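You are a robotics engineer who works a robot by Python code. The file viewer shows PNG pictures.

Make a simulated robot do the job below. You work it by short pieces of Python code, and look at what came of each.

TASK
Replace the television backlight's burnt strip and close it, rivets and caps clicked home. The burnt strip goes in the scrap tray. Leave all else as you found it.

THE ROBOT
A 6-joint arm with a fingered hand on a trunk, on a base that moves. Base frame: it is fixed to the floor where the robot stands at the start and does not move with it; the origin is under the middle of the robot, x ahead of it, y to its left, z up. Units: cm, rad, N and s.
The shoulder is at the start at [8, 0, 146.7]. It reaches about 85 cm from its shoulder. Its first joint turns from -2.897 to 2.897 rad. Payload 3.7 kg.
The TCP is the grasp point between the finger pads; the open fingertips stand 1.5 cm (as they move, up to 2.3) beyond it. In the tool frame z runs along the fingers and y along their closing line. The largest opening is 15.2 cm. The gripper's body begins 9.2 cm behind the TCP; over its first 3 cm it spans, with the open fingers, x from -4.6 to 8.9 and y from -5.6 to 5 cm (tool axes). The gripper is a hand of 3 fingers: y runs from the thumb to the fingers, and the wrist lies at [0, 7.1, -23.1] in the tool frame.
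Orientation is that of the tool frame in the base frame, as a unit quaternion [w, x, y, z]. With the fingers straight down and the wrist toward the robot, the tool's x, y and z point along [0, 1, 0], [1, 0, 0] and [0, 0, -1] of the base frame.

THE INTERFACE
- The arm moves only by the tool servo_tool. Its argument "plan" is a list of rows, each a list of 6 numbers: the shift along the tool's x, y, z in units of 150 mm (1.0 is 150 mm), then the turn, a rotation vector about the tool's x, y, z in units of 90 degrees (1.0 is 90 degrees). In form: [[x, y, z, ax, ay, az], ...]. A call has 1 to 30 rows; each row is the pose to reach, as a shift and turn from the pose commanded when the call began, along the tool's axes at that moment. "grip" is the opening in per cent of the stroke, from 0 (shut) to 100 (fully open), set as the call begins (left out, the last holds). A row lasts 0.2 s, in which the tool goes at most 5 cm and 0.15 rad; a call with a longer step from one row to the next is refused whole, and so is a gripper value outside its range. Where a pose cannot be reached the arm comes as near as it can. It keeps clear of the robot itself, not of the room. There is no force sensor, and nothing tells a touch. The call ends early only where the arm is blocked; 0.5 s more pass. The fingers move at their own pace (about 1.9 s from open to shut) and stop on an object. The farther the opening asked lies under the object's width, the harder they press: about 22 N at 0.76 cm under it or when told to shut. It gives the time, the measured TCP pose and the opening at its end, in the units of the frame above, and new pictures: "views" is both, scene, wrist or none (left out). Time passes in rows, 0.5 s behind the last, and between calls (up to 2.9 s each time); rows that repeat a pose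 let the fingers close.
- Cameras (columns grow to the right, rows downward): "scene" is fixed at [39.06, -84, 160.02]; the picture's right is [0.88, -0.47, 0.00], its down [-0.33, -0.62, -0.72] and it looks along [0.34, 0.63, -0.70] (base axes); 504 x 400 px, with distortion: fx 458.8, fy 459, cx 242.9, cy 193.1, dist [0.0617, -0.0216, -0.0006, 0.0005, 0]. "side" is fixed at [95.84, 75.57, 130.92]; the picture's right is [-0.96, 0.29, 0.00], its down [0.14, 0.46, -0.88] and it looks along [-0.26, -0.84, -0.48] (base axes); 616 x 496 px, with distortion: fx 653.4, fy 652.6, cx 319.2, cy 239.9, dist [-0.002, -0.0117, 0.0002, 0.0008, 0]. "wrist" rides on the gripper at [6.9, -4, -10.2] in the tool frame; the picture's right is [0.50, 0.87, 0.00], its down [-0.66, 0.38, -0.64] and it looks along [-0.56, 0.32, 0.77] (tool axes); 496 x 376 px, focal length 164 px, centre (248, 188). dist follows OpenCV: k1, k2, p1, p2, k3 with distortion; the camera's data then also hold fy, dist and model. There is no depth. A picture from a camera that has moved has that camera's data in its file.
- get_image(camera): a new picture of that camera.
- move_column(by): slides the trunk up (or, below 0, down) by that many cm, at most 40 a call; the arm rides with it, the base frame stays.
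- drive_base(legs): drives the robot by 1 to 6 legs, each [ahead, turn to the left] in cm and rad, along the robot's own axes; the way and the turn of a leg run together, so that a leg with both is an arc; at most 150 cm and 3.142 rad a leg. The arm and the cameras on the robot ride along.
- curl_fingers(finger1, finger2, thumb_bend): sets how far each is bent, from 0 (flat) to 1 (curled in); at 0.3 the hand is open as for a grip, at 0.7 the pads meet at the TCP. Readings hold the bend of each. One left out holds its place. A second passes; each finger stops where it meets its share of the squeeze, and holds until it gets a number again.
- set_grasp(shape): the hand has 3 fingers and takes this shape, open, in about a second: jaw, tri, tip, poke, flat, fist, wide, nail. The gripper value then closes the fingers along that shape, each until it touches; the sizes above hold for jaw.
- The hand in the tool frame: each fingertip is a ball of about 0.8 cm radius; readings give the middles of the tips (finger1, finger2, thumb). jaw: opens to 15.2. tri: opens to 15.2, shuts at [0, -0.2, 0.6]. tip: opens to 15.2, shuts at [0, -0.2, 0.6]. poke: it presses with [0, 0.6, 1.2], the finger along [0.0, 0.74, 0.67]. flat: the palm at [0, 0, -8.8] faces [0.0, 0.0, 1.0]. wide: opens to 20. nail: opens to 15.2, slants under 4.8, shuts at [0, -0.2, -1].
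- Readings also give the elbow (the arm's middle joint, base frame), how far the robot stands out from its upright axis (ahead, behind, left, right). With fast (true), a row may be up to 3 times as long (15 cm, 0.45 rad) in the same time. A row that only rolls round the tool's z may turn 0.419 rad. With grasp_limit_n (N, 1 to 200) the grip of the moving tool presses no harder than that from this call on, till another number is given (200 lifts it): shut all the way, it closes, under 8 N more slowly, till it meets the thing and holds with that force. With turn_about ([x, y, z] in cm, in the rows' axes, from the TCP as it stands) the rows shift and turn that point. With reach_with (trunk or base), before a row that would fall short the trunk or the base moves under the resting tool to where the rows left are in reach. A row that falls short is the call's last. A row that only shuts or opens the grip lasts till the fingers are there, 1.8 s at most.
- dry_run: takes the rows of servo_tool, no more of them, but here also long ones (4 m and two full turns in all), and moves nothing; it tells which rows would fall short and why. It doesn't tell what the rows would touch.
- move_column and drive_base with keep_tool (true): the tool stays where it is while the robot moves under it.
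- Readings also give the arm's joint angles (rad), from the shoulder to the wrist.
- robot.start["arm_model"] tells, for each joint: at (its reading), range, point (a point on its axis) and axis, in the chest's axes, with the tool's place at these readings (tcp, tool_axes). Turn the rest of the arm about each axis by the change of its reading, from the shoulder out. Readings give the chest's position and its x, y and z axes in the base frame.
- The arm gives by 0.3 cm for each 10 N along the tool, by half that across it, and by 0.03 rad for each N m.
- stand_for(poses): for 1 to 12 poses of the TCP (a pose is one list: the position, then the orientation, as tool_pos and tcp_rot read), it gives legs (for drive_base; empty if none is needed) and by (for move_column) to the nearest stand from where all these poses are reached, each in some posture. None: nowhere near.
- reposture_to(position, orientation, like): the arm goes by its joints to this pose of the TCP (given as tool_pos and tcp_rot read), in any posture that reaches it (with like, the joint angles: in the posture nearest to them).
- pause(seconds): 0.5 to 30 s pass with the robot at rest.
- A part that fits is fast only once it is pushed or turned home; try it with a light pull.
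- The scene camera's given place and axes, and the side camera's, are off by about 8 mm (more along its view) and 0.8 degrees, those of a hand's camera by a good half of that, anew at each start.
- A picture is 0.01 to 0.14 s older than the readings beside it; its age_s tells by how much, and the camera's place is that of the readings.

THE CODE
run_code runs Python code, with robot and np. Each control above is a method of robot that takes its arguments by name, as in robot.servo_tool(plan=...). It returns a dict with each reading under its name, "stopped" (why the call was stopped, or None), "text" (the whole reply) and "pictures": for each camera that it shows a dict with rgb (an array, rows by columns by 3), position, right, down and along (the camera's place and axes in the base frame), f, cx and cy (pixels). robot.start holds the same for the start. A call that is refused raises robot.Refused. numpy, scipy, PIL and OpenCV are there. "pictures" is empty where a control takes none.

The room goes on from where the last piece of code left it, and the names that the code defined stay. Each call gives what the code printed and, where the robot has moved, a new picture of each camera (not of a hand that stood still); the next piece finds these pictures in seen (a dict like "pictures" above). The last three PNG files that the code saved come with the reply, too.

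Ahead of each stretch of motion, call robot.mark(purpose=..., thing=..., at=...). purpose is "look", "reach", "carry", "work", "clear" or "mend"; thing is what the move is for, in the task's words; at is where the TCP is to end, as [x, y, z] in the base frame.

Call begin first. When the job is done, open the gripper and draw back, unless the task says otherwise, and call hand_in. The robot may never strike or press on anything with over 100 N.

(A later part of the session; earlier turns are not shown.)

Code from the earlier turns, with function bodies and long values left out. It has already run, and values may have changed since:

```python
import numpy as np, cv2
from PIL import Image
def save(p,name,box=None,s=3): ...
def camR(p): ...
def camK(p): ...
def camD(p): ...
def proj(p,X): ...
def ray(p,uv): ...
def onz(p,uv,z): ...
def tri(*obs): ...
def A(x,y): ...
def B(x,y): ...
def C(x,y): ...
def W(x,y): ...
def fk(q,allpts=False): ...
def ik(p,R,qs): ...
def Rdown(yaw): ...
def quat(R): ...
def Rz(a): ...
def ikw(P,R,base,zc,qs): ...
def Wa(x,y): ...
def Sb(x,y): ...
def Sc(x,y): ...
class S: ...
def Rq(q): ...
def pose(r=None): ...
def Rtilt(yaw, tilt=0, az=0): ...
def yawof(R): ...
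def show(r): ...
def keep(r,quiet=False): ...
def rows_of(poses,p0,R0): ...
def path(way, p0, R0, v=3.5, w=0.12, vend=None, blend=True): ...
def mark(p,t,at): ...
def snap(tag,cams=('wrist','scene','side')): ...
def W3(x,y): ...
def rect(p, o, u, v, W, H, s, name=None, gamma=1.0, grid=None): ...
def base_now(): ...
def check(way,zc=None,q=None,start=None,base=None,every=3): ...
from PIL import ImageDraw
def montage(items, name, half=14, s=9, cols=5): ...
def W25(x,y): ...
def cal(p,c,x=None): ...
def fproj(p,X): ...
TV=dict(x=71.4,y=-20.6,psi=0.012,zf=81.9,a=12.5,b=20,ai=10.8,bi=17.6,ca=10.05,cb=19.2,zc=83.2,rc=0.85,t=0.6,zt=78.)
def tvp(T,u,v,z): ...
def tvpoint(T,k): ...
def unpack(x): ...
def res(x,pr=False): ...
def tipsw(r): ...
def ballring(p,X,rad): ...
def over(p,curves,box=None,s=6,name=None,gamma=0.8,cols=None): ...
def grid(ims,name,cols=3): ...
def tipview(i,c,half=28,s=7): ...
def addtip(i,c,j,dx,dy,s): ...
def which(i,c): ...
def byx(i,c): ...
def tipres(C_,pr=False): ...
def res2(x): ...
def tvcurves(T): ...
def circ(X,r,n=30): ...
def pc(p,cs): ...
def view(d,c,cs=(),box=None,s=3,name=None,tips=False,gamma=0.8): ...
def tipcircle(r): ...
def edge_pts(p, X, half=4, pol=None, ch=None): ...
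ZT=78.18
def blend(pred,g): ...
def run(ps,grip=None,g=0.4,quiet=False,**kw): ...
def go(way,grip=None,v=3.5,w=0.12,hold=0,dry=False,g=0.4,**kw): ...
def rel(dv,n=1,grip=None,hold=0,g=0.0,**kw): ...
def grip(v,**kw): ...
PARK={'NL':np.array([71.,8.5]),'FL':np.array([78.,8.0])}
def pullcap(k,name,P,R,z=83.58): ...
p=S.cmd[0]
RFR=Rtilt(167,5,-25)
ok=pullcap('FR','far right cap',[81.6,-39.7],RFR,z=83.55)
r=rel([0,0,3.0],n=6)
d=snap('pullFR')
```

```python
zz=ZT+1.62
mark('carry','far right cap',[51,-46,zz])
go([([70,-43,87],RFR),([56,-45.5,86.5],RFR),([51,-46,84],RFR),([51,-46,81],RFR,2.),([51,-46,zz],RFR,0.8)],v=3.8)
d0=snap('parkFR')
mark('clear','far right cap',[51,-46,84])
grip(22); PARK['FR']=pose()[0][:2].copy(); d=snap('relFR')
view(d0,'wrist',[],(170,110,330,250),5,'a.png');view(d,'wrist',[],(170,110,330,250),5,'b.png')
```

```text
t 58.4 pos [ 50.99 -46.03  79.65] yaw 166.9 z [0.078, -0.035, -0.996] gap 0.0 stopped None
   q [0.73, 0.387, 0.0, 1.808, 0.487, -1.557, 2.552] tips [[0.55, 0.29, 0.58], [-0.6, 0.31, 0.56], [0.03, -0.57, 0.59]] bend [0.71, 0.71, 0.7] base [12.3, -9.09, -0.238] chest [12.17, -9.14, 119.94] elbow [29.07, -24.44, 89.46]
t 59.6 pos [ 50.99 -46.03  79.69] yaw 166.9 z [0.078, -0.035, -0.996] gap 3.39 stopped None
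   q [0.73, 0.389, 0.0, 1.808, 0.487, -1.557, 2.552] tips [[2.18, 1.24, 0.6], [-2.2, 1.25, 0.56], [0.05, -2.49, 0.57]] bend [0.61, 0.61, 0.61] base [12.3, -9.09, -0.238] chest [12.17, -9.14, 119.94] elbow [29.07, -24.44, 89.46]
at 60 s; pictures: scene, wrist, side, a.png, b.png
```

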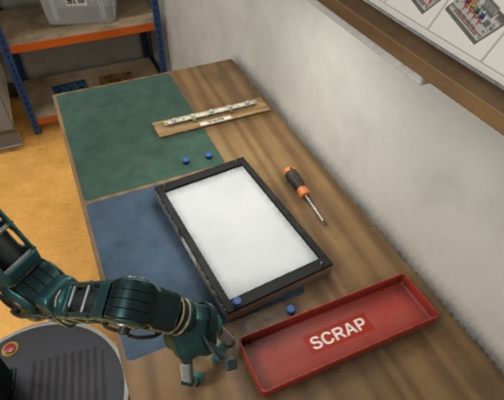

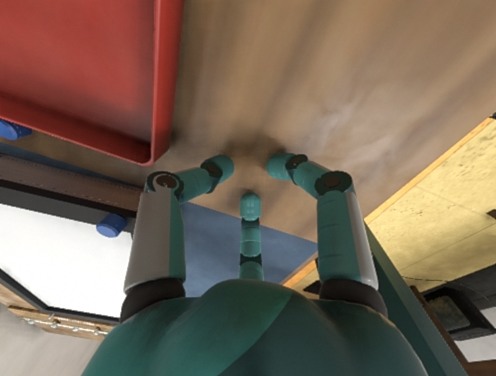

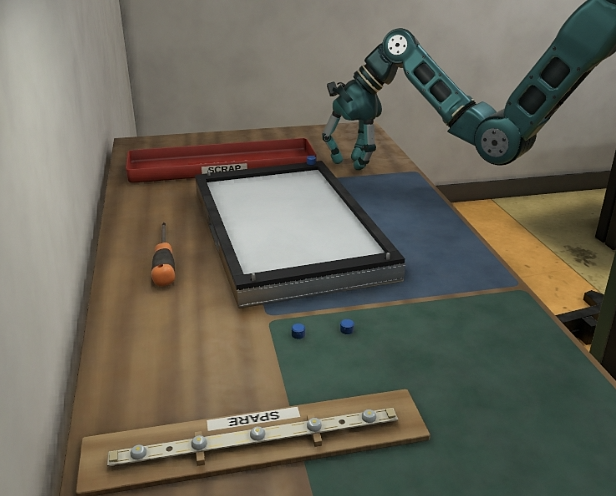

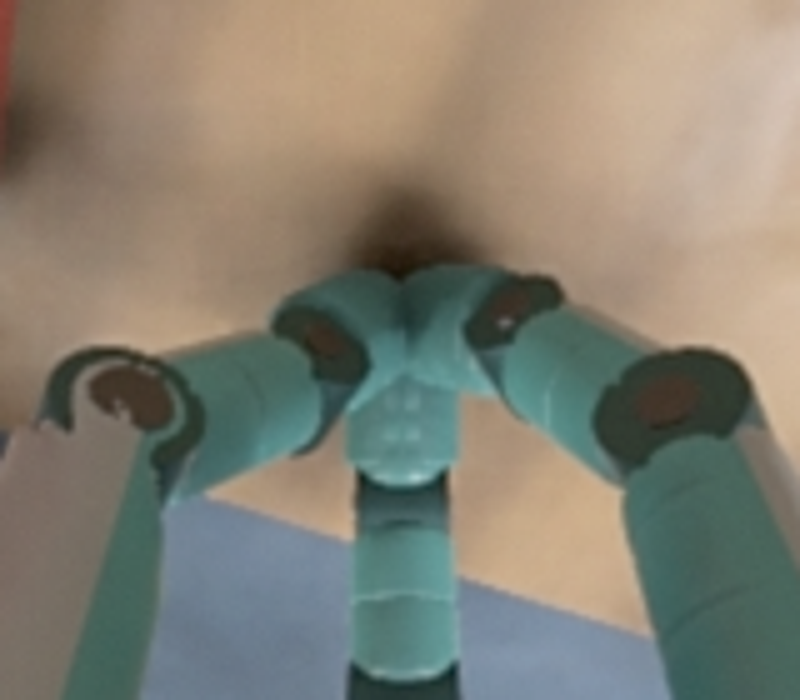

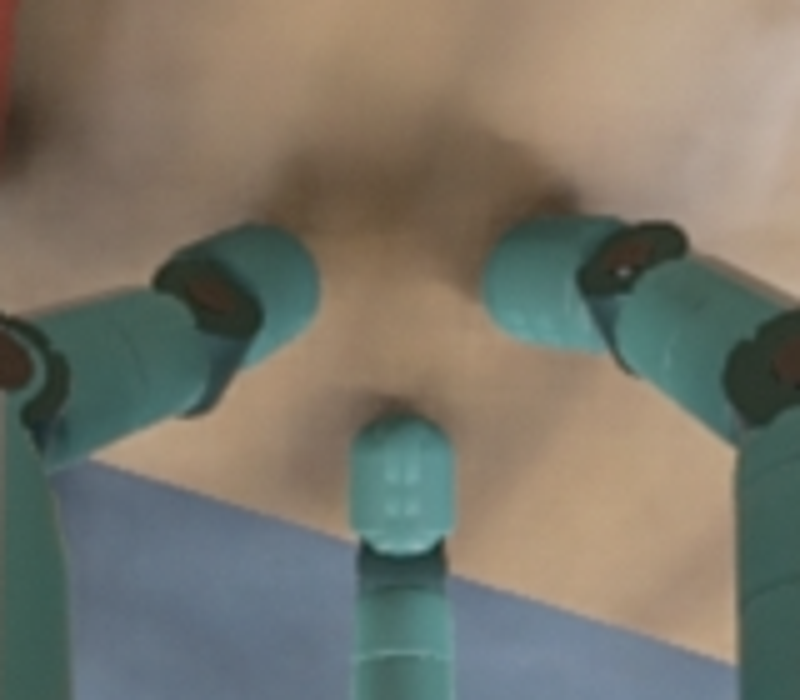

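```python
d=S.pics[-1]
view(d,'scene',[],(270,290,310,330),24,'a.png',gamma=0.7)
view(d,'wrist',[],(0,100,60,160),16,'b.png',gamma=0.7)
view(d,'scene',[],(175,145,220,175),20,'c.png',gamma=0.7)
print(tri((cal(d['scene'],'scene'),(291,309.5)),(cal(d['wrist'],'wrist'),(12,129))))
```

```text
(array([ 71.52, -44.14,  78.72]), [np.float64(0.1660206889936137), np.float64(0.1660206889935903)])
at 60 s; pictures: a.png, b.png, c.png
```

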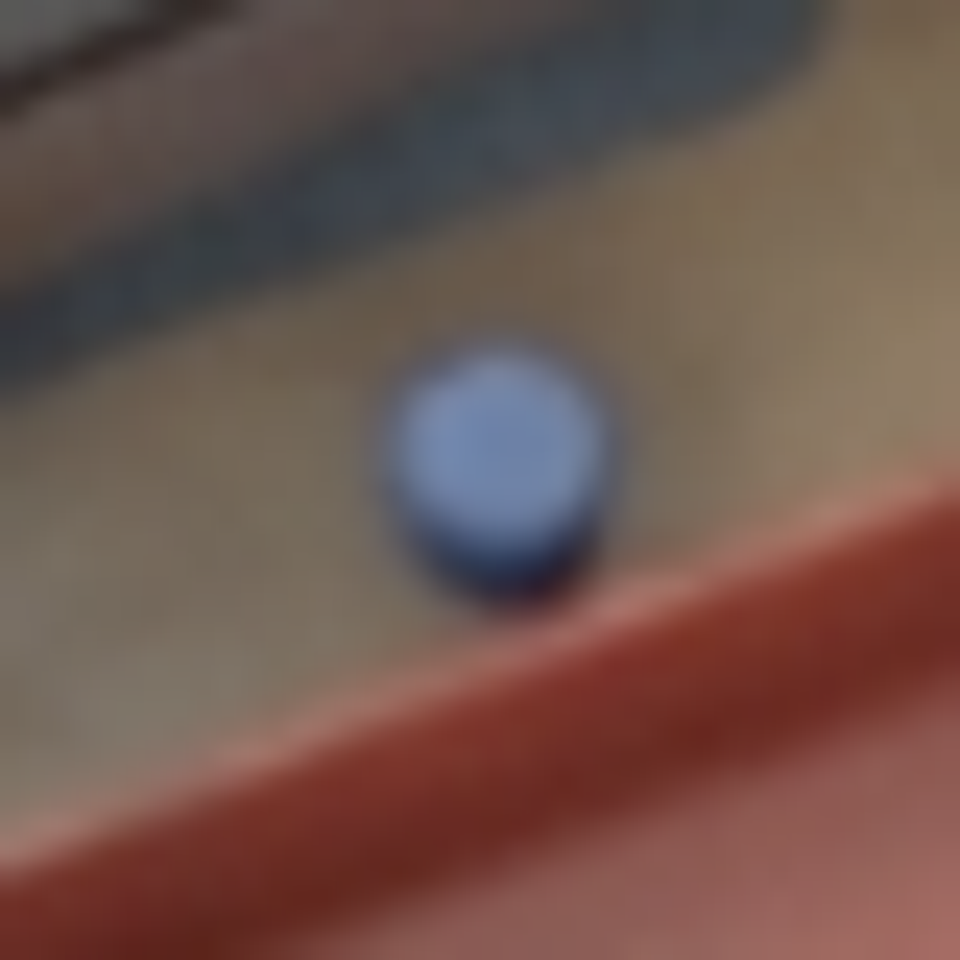

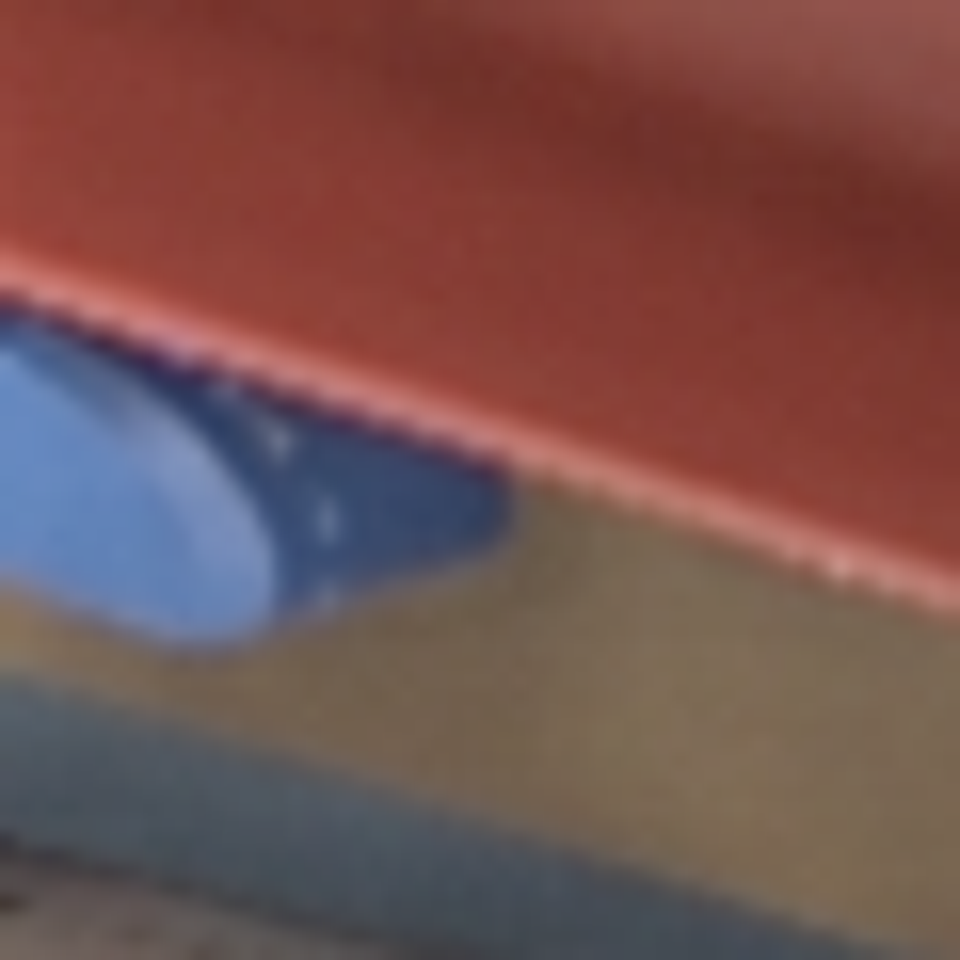

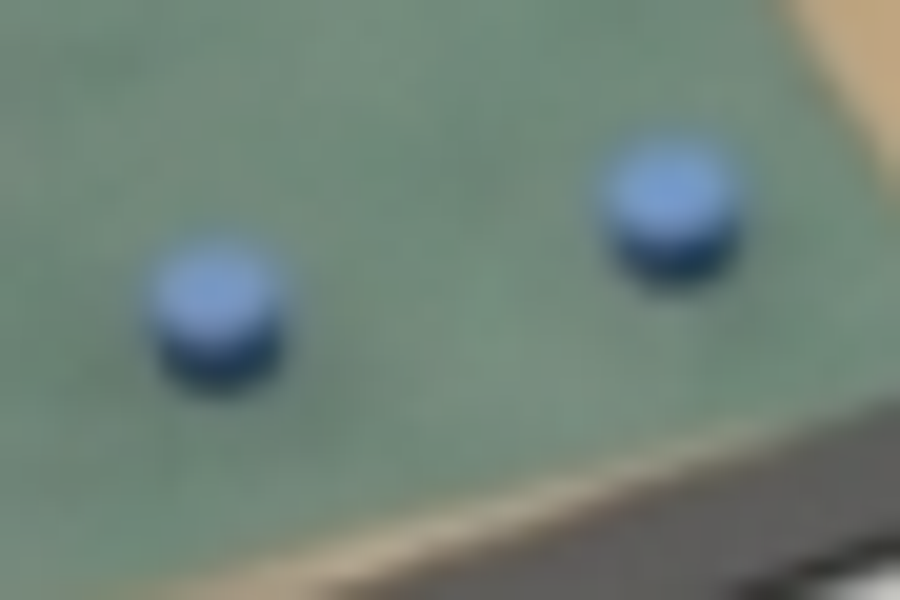

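```python
tags={d['tag']:i for i,d in enumerate(S.pics)}
def tool_ray(d,uv):
    o,v=ray(cal(d['wrist'],'wrist'),uv);p,R=pose(d['r']);return R.T@(o-p),R.T@v
def disc(d,uv,az,sgn,w):
    o,v=tool_ray(d,uv);e=np.array([np.cos(np.radians(az)),np.sin(np.radians(az)),0]);n=sgn*np.array([-e[1],e[0],0]);X=o+v*(w-o@n)/(v@n);return np.array([X@e,X[2]])
dg=S.pics[tags['gripNL']];do=S.pics[tags['relNL']]
f7=lambda x,y:(170+x/7-.5,110+y/7-.5);f5=lambda x,y:(170+x/5-.5,110+y/5-.5)
for w in (0.85,1.0):
    print('grip',[disc(dg,f7(*u),30,-1,w) for u in [(790,400),(1020,530)]],[disc(dg,f7(*u),-90,1,w) for u in [(372,448),(78,522)]])
    print('open',[disc(do,u,30,-1,w) for u in [f5(632,262),(333,181)]],[disc(do,u,-90,1,w) for u in [f5(210,300),(164,181)]])
# radial section of finger2 from the side camera
for tg,nm in (('gripNL','a.png'),('atNL','b.png')):
    d=S.pics[tags[tg]];p,R=pose(d['r']);e=R@np.array([np.cos(np.radians(150)),np.sin(np.radians(150)),0]);print(e)
    im=Image.fromarray(rect(cal(d['side'],'side'),p-1*e-7*R[:,2],e,R[:,2],9,10,80,gamma=0.6));D=ImageDraw.Draw(im)
    for a in range(10): D.line([a*80,0,a*80,800],fill=(255,255,0)); D.text((a*80+2,2),str(a-1))
    for a in range(10): D.line([0,a*80,720,a*80],fill=(255,255,0)); D.text((2,a*80+2),str(a-7))
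    im.save(nm)
im=Image.fromarray(rect(cal(S.pics[tags['aboveFR']]['wrist'],'wrist'),[86,-36,81.2],[0,-1,0],[-1,0,0],16,30,35));D=ImageDraw.Draw(im)
for a in range(0,16,2): D.line([a*35,0,a*35,1050],fill=(255,255,0)); D.text((a*35+2,2),str(-36-a))
for a in range(0,30,5): D.text((2,a*35+2),str(86-a))
im.save('c.png')
```

```text
grip [array([ 3.26, -1.05]), array([ 4.67, -4.1 ])] [array([ 2.69, -1.43]), array([ 4.88, -4.02])]
open [array([ 4.22, -1.02]), array([ 5.58, -4.2 ])] [array([ 3.72, -1.56]), array([ 5.91, -4.32])]
grip [array([ 3.28, -1.27]), array([ 4.66, -4.25])] [array([ 2.73, -1.65]), array([ 4.87, -4.17])]
open [array([ 4.22, -1.24]), array([ 5.55, -4.35])] [array([ 3.74, -1.77]), array([ 5.89, -4.48])]
[-0.88  0.47  0.  ]
[-0.88  0.47 -0.  ]
at 60 s; pictures: a.png, b.png, c.png
```

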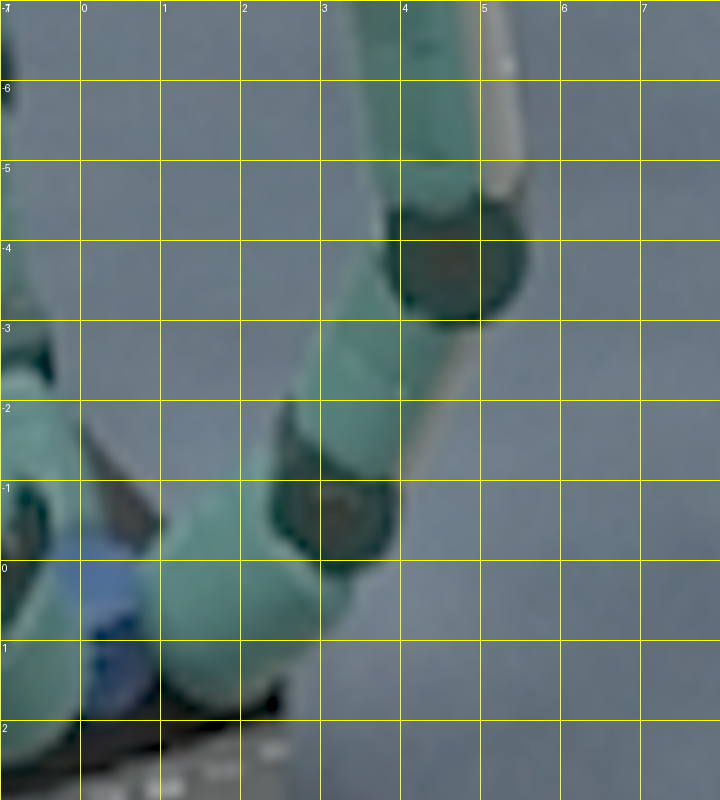

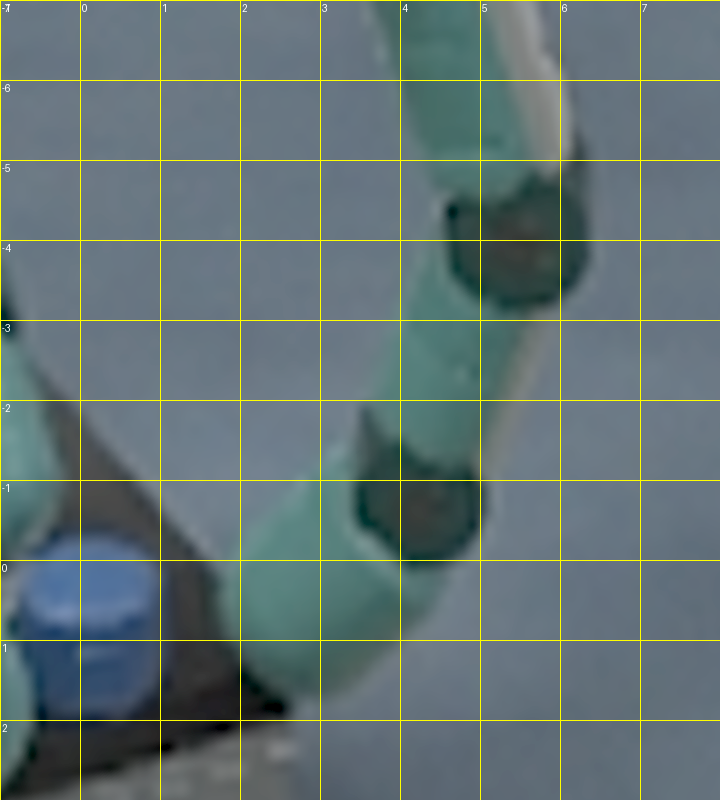

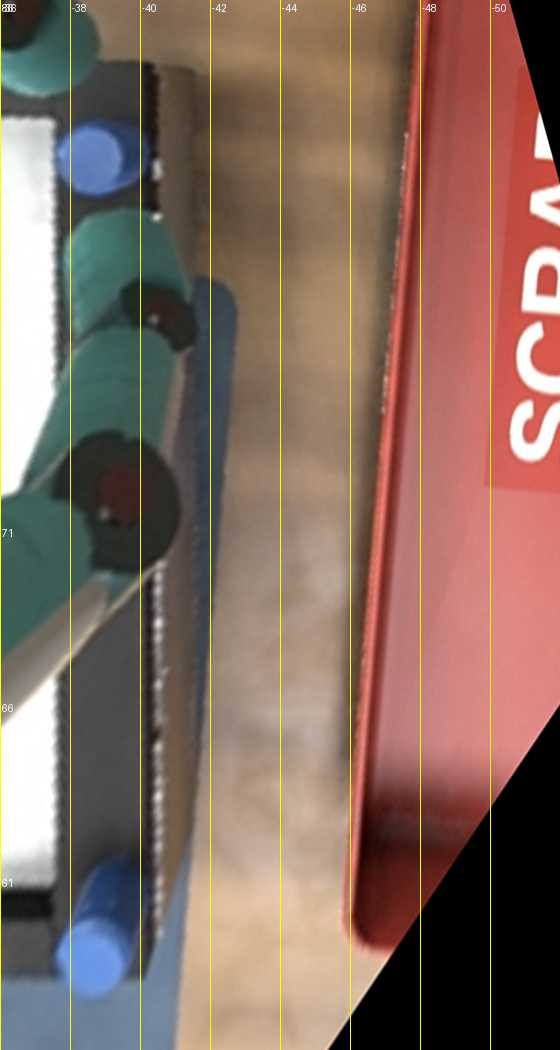

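```python
mark('reach','near right cap',[61.65,-39.8,83.5])
p=S.cmd[0]
go([([p[0]+0.5,p[1],84],S.cmd[1]),([56,-43,87.5],Rtilt(167,2,-25))])
r=keep(robot.set_grasp(shape='nail'))
go([([61.65,-39.8,86.3],Rdown(165))],grip=22,v=1.3,hold=2)
d=snap('aboveNR')
view(d,'wrist',tvcurves(TV),(150,100,350,250),6,'a.png',True)
m=fproj(cal(d['side'],'side'),pose()[0])[0]; view(d,'side',[],(m[0]-40,m[1]-45,m[0]+40,m[1]+25),12,'b.png',True)
m=fproj(cal(d['scene'],'scene'),pose()[0])[0]; view(d,'scene',[],(m[0]-40,m[1]-45,m[0]+40,m[1]+25),12,'c.png',True)
```

```text
t 61.0 pos [ 56.16 -42.98  87.58] yaw 167.1 z [0.035, -0.015, -0.999] gap 3.37 stopped None
   q [0.567, 0.571, 0.0, 1.852, 0.377, -1.759, 2.759] tips [[2.18, 1.24, 0.6], [-2.2, 1.25, 0.56], [0.05, -2.49, 0.57]] bend [0.61, 0.61, 0.61] base [12.3, -9.09, -0.238] chest [12.16, -9.15, 119.94] elbow [34.83, -26.5, 92.72]
t 61.9 pos [ 56.16 -42.98  87.55] yaw 167.0 z [0.035, -0.015, -0.999] gap 14.17 stopped None
   q [0.569, 0.569, 0.0, 1.854, 0.38, -1.758, 2.759] tips [[7.2, 4.11, 0.69], [-7.19, 4.13, 0.64], [-0.01, -8.32, 0.65]] bend [0.31, 0.31, 0.33] base [12.3, -9.09, -0.238] chest [12.17, -9.14, 119.94] elbow [34.59, -26.38, 93.14]
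t 64.2 pos [ 61.64 -39.8   86.34] yaw 165.3 z [-0.004, -0.001, -1.0] gap 3.37 stopped None
   q [0.415, 0.618, 0.0, 1.707, 0.251, -1.669, 2.852] tips [[1.98, 1.13, -1.1], [-1.89, 1.16, -1.06], [0.0, -2.85, -0.78]] bend [0.69, 0.69, 0.51] base [12.3, -9.09, -0.238] chest [12.17, -9.14, 119.94] elbow [37.88, -25.09, 94.05]
at 64 s; pictures: scene, wrist, side, a.png, b.png, c.png
```

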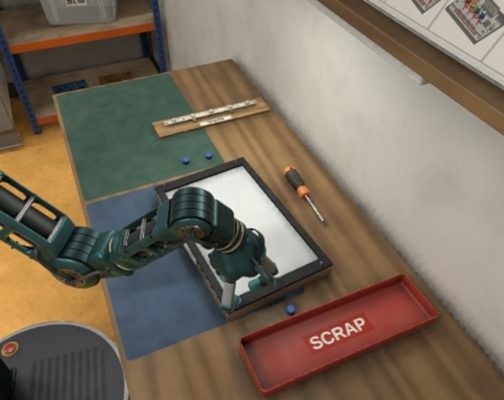

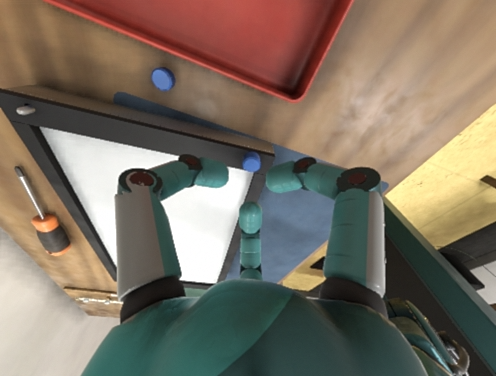

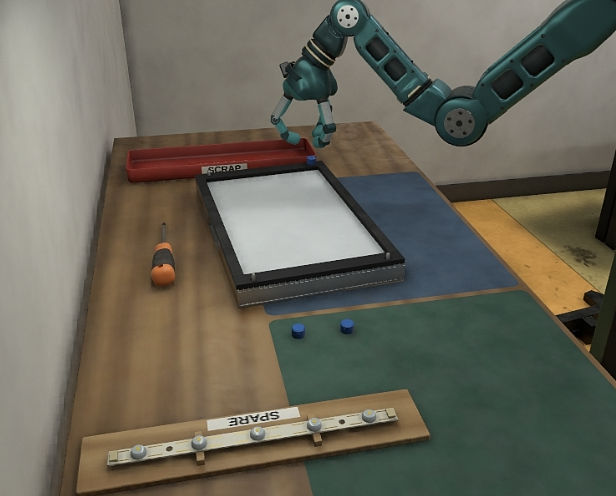

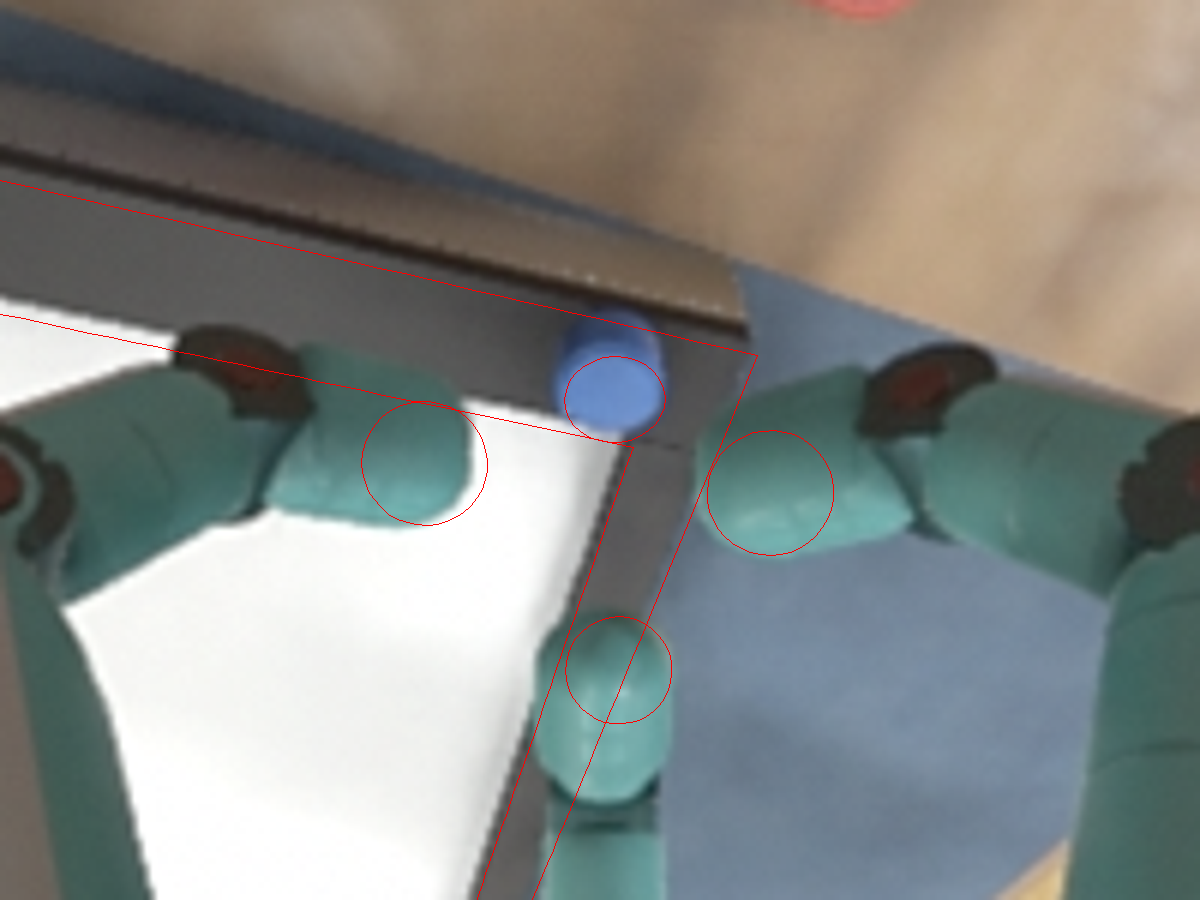

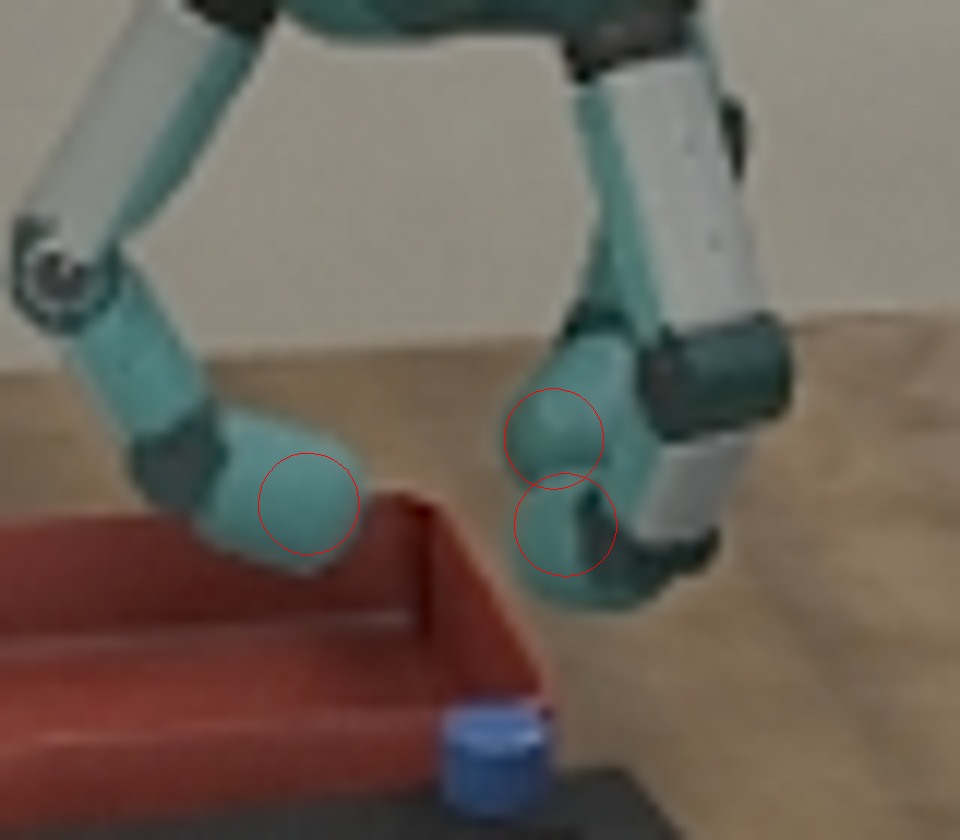

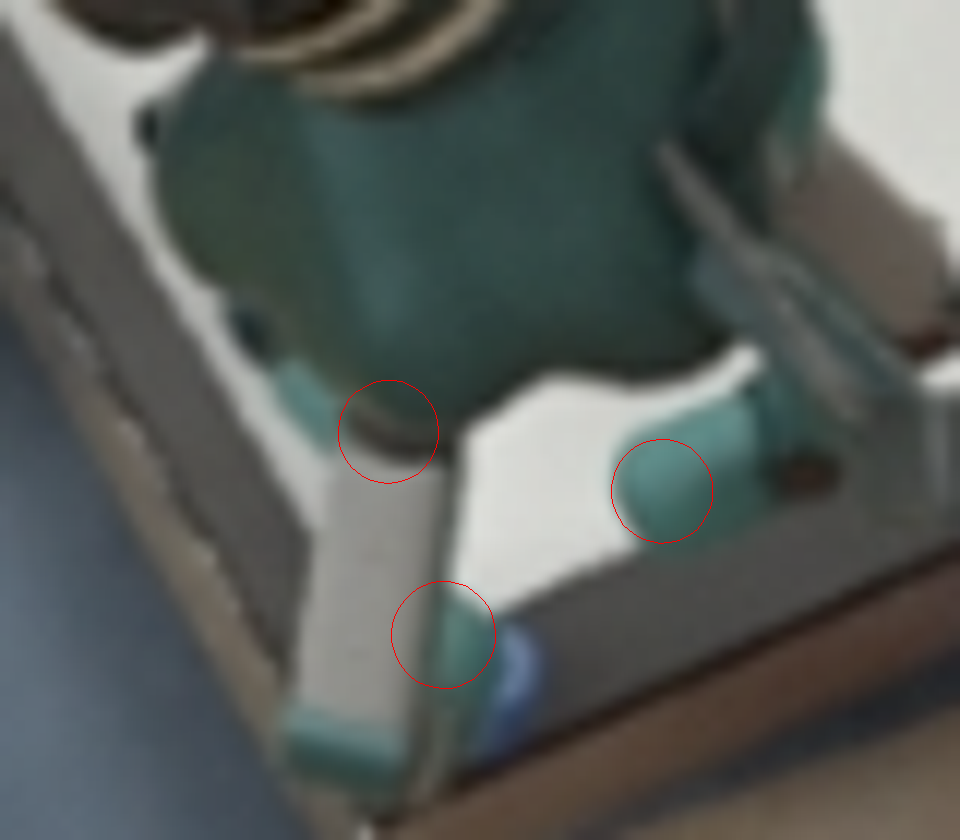

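```python
c=onz(cal(d['wrist'],'wrist'),(150+609/6-.5,100+393/6-.5),83.27);print(c)
print('fallen',onz(cal(d['wrist'],'wrist'),(160.5,78),ZT+1.3))
go([([c[0]-0.1,c[1],82.35],Rdown(165))],v=1.3); snap('atNR')
r=grip(0,grasp_limit_n=5); tipcircle(r); d=snap('gripNR')
view(d,'wrist',[],(170,120,330,250),7,'a.png',True)
m=fproj(cal(d['side'],'side'),pose()[0])[0]; view(d,'side',[],(m[0]-40,m[1]-45,m[0]+40,m[1]+25),12,'b.png')
m=fproj(cal(d['scene'],'scene'),pose()[0])[0]; view(d,'scene',[],(m[0]-30,m[1]-35,m[0]+30,m[1]+25),14,'c.png')
```

```text
[ 61.68 -39.88  83.27]
fallen [ 71.47 -44.48  79.48]
t 65.7 pos [ 61.65 -39.83  82.25] yaw 164.9 z [0.002, -0.006, -1.0] gap 3.31 stopped None
   q [0.419, 0.548, 0.0, 1.66, 0.248, -1.546, 2.827] tips [[2.25, 1.16, -1.03], [-2.27, 1.17, -1.05], [0.04, -2.54, -1.02]] bend [0.67, 0.66, 0.53] base [12.3, -9.09, -0.238] chest [12.17, -9.14, 119.94] elbow [36.64, -23.78, 92.83]
t 67.2 pos [ 61.48 -39.78  82.36] yaw 164.9 z [0.002, -0.006, -1.0] gap 1.43 stopped None
   q [0.419, 0.548, 0.0, 1.662, 0.248, -1.548, 2.827] tips [[1.39, 0.68, -0.93], [-1.28, 0.79, -1.01], [0.03, -1.51, -1.02]] bend [0.72, 0.72, 0.58] base [12.3, -9.09, -0.238] chest [12.13, -9.11, 119.94] elbow [36.53, -23.88, 92.49]
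   tip circle: tool [0.03 0.01 1.52] world [ 61.46 -39.8   83.35]
at 67 s; pictures: scene, wrist, side, a.png, b.png, c.png
```

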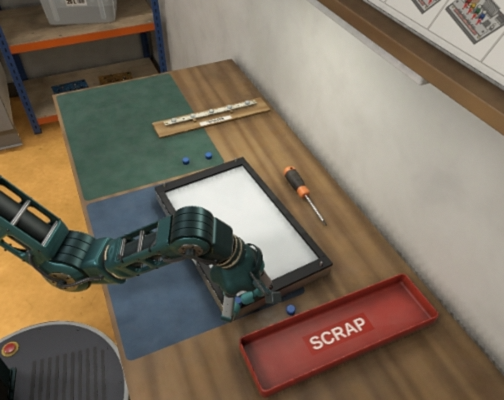

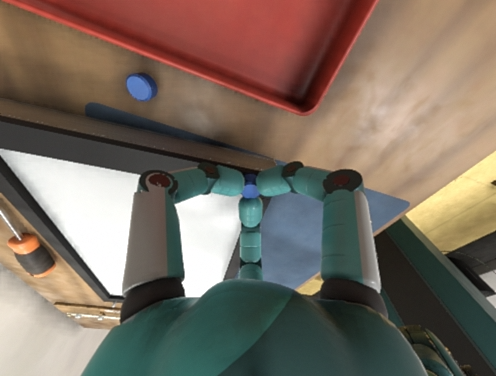

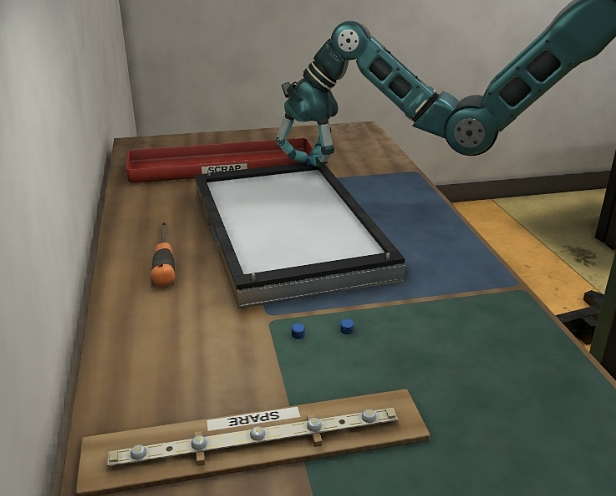

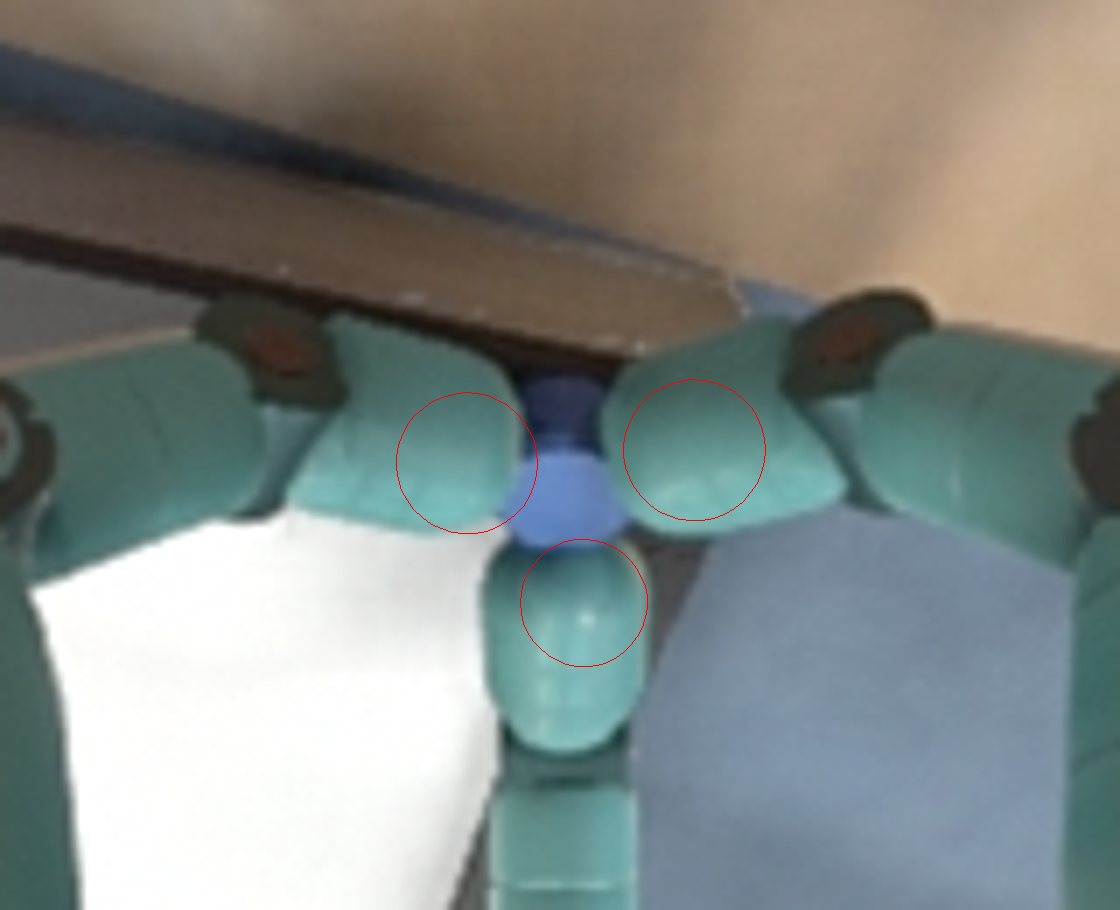

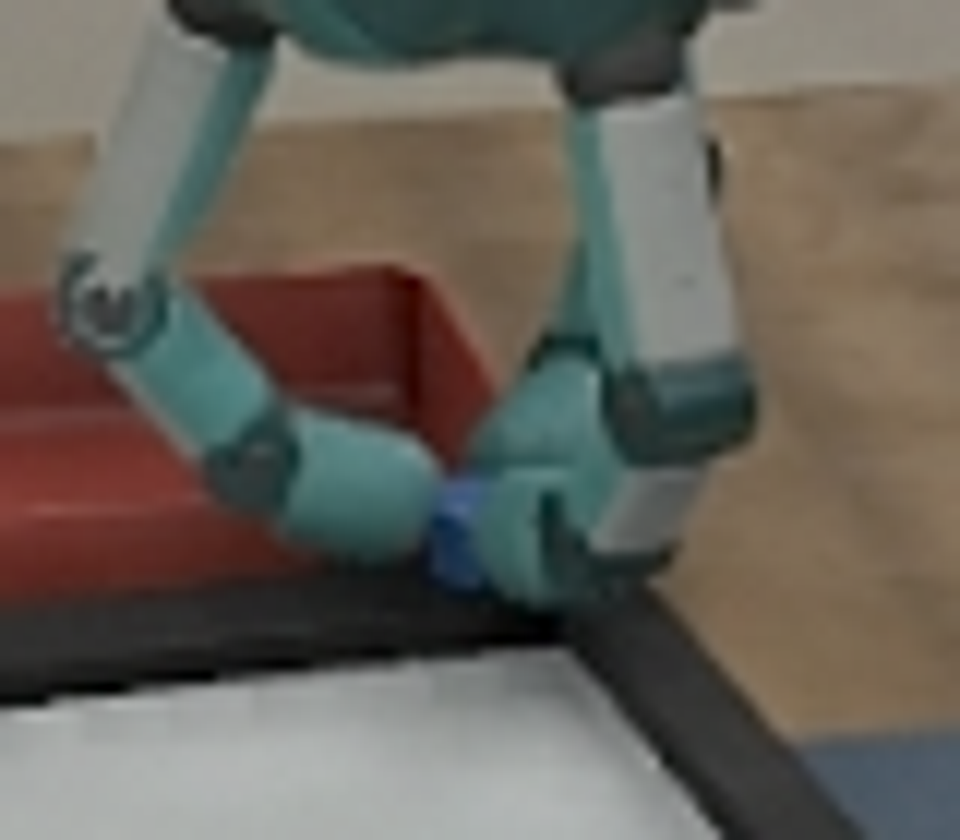

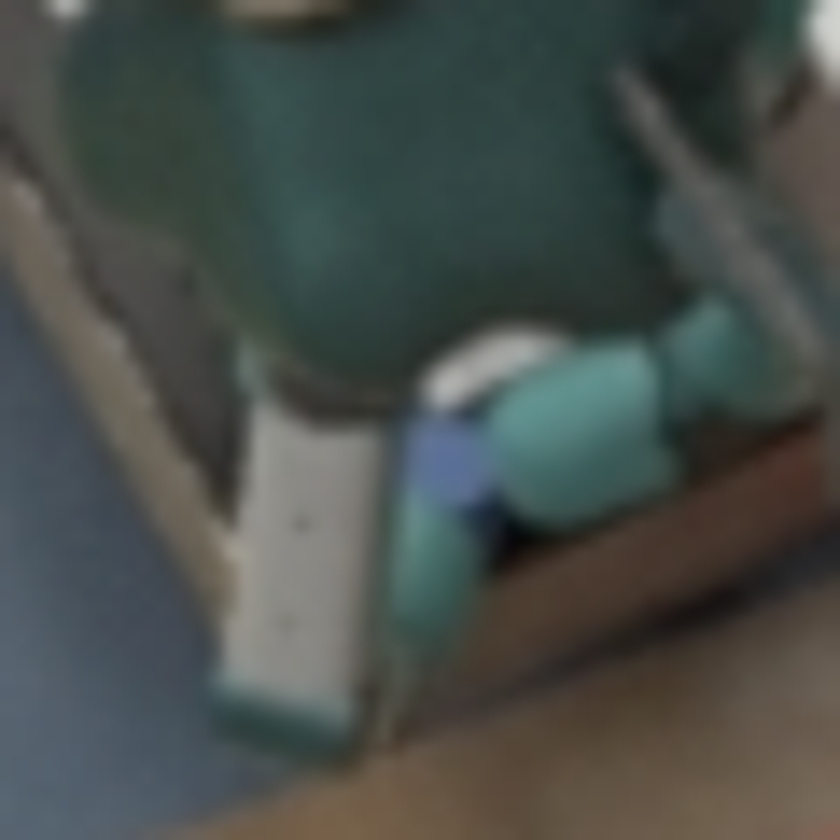

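```python
mark('work','near right cap',[61.6,-39.8,85.2])
r=rel([0,0,-0.28]); tipcircle(r); snap('NRdown')
r=rel([0,0,0.7],n=3,grip=0,grasp_limit_n=14); tipcircle(r); d=snap('NRpull1')
view(d,'wrist',[],(170,120,330,250),7,'a.png')
m=fproj(cal(d['side'],'side'),[61.6,-39.8,82.3])[0]; box=(m[0]-30,m[1]-25,m[0]+30,m[1]+15)
grid([view(S.pics[i],'side',[],box,12) for i in (-3,-2,-1)],'b.png',2)
```

```text
t 67.9 pos [ 61.6  -39.86  82.32] yaw 164.9 z [0.004, -0.005, -1.0] gap 1.48 stopped None
   q [0.419, 0.548, 0.0, 1.658, 0.248, -1.543, 2.826] tips [[1.31, 0.79, -1.07], [-1.28, 0.79, -1.01], [0.09, -1.54, -1.11]] bend [0.72, 0.72, 0.59] base [12.29, -9.09, -0.238] chest [12.1, -9.21, 119.86] elbow [36.53, -23.88, 92.49]
   tip circle: tool [ 0.02 -0.02  1.53] world [ 61.61 -39.87  83.38]
t 68.9 pos [ 61.53 -39.84  82.45] yaw 164.9 z [0.001, -0.004, -1.0] gap 1.25 stopped None
   q [0.417, 0.552, 0.0, 1.669, 0.246, -1.557, 2.831] tips [[1.12, 0.77, -0.98], [-1.34, 0.74, -0.94], [0.0, -1.31, -1.09]] bend [0.73, 0.72, 0.59] base [12.3, -9.09, -0.239] chest [12.15, -9.27, 119.95] elbow [36.46, -23.48, 92.49]
   tip circle: tool [-0.1   0.09  1.4 ] world [ 61.47 -39.71  83.45]
at 69 s; pictures: scene, wrist, side, a.png, b.png
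```

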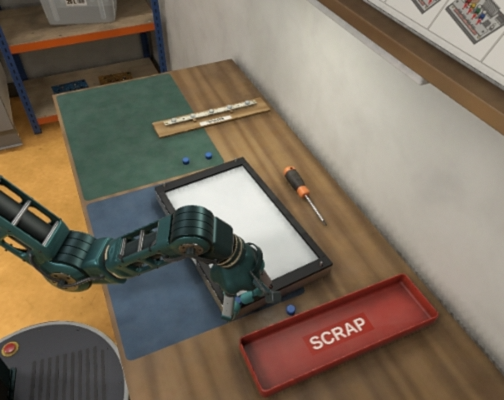

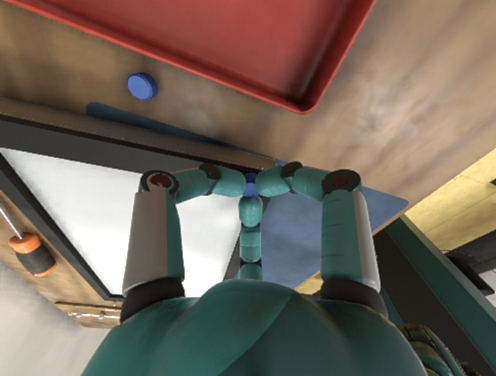

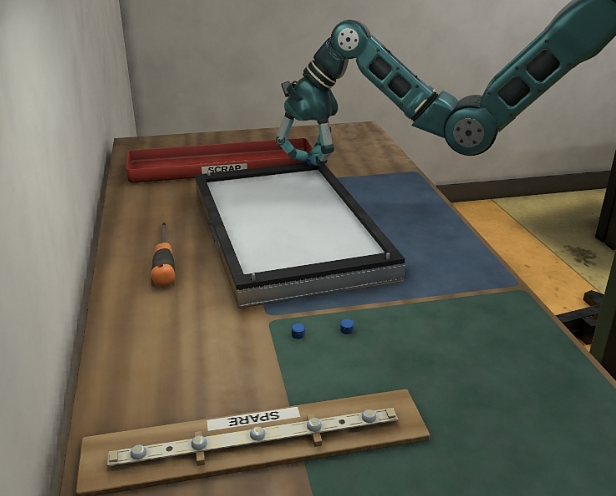

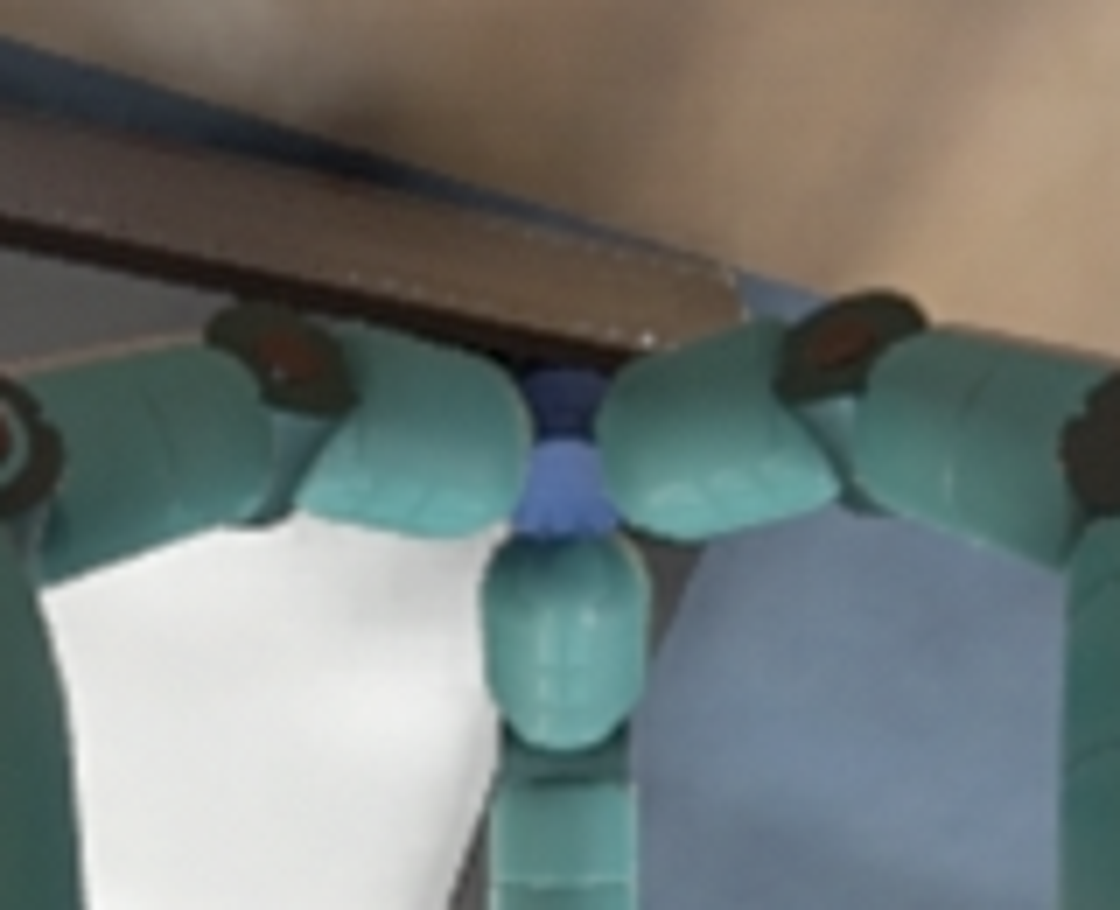

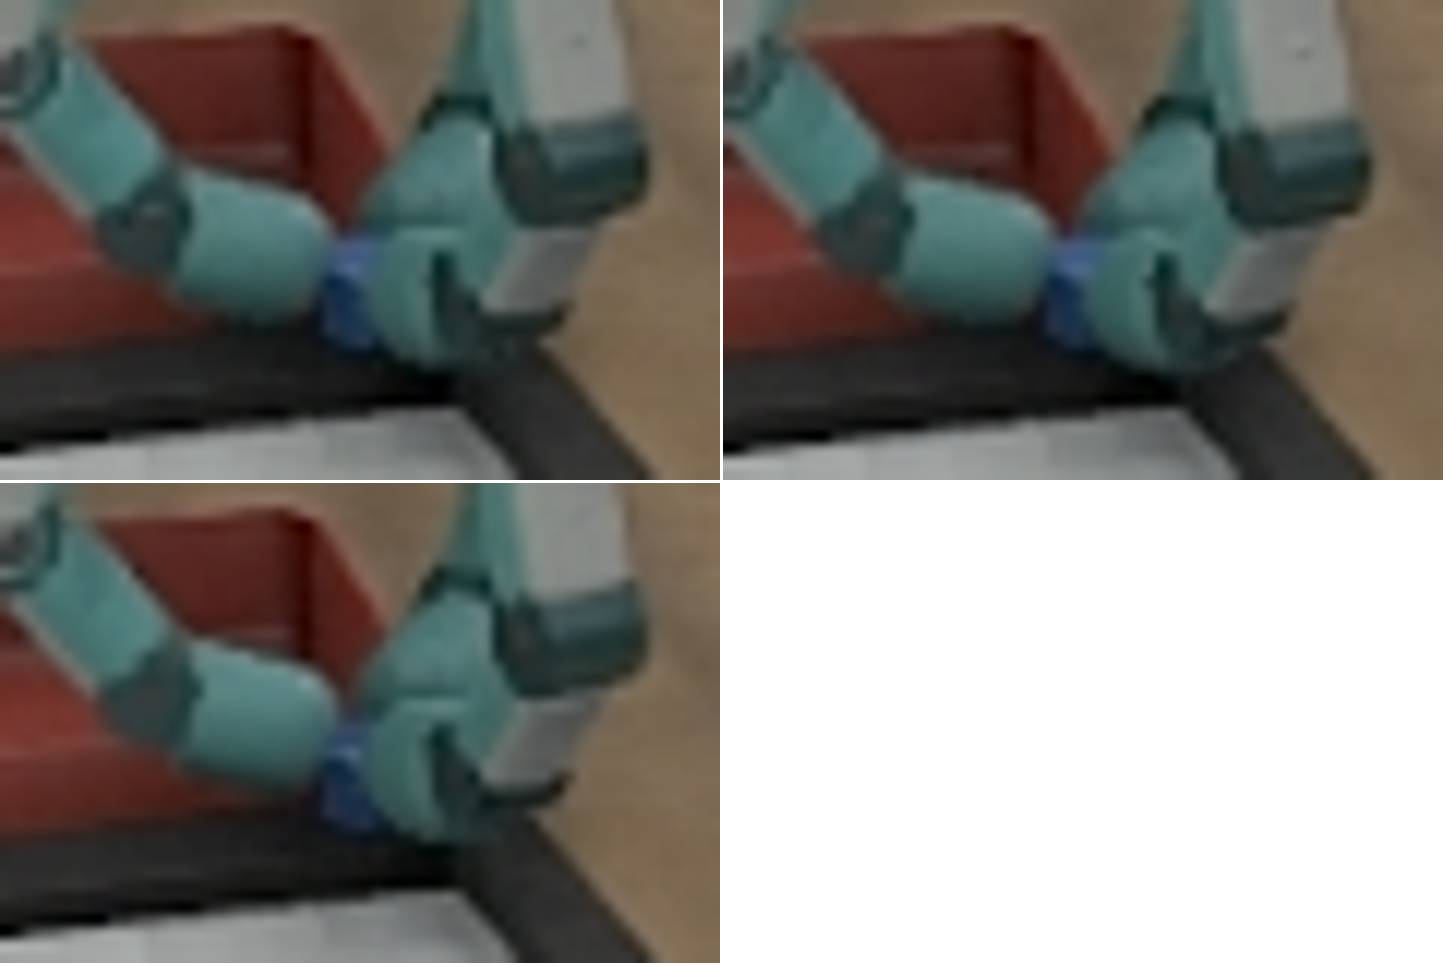

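```python
r=rel([0,0,0.5],n=2); tipcircle(r); d=snap('NRpull2')
view(d,'wrist',[],(170,120,330,250),7,'a.png')
grid([view(S.pics[i],'side',[],box,12) for i in (-2,-1)],'b.png',2)
```

```text
t 70.2 pos [ 61.64 -39.97  83.21] yaw 164.9 z [0.002, -0.006, -1.0] gap 1.23 stopped None
   q [0.417, 0.562, 0.0, 1.676, 0.246, -1.574, 2.834] tips [[1.12, 0.77, -0.98], [-1.34, 0.74, -0.94], [0.0, -1.31, -1.09]] bend [0.73, 0.72, 0.59] base [12.3, -9.09, -0.238] chest [12.13, -9.23, 119.96] elbow [36.59, -23.97, 92.71]
   tip circle: tool [-0.1   0.09  1.4 ] world [ 61.58 -39.84  84.21]
at 70 s; pictures: scene, wrist, side, a.png, b.png
```

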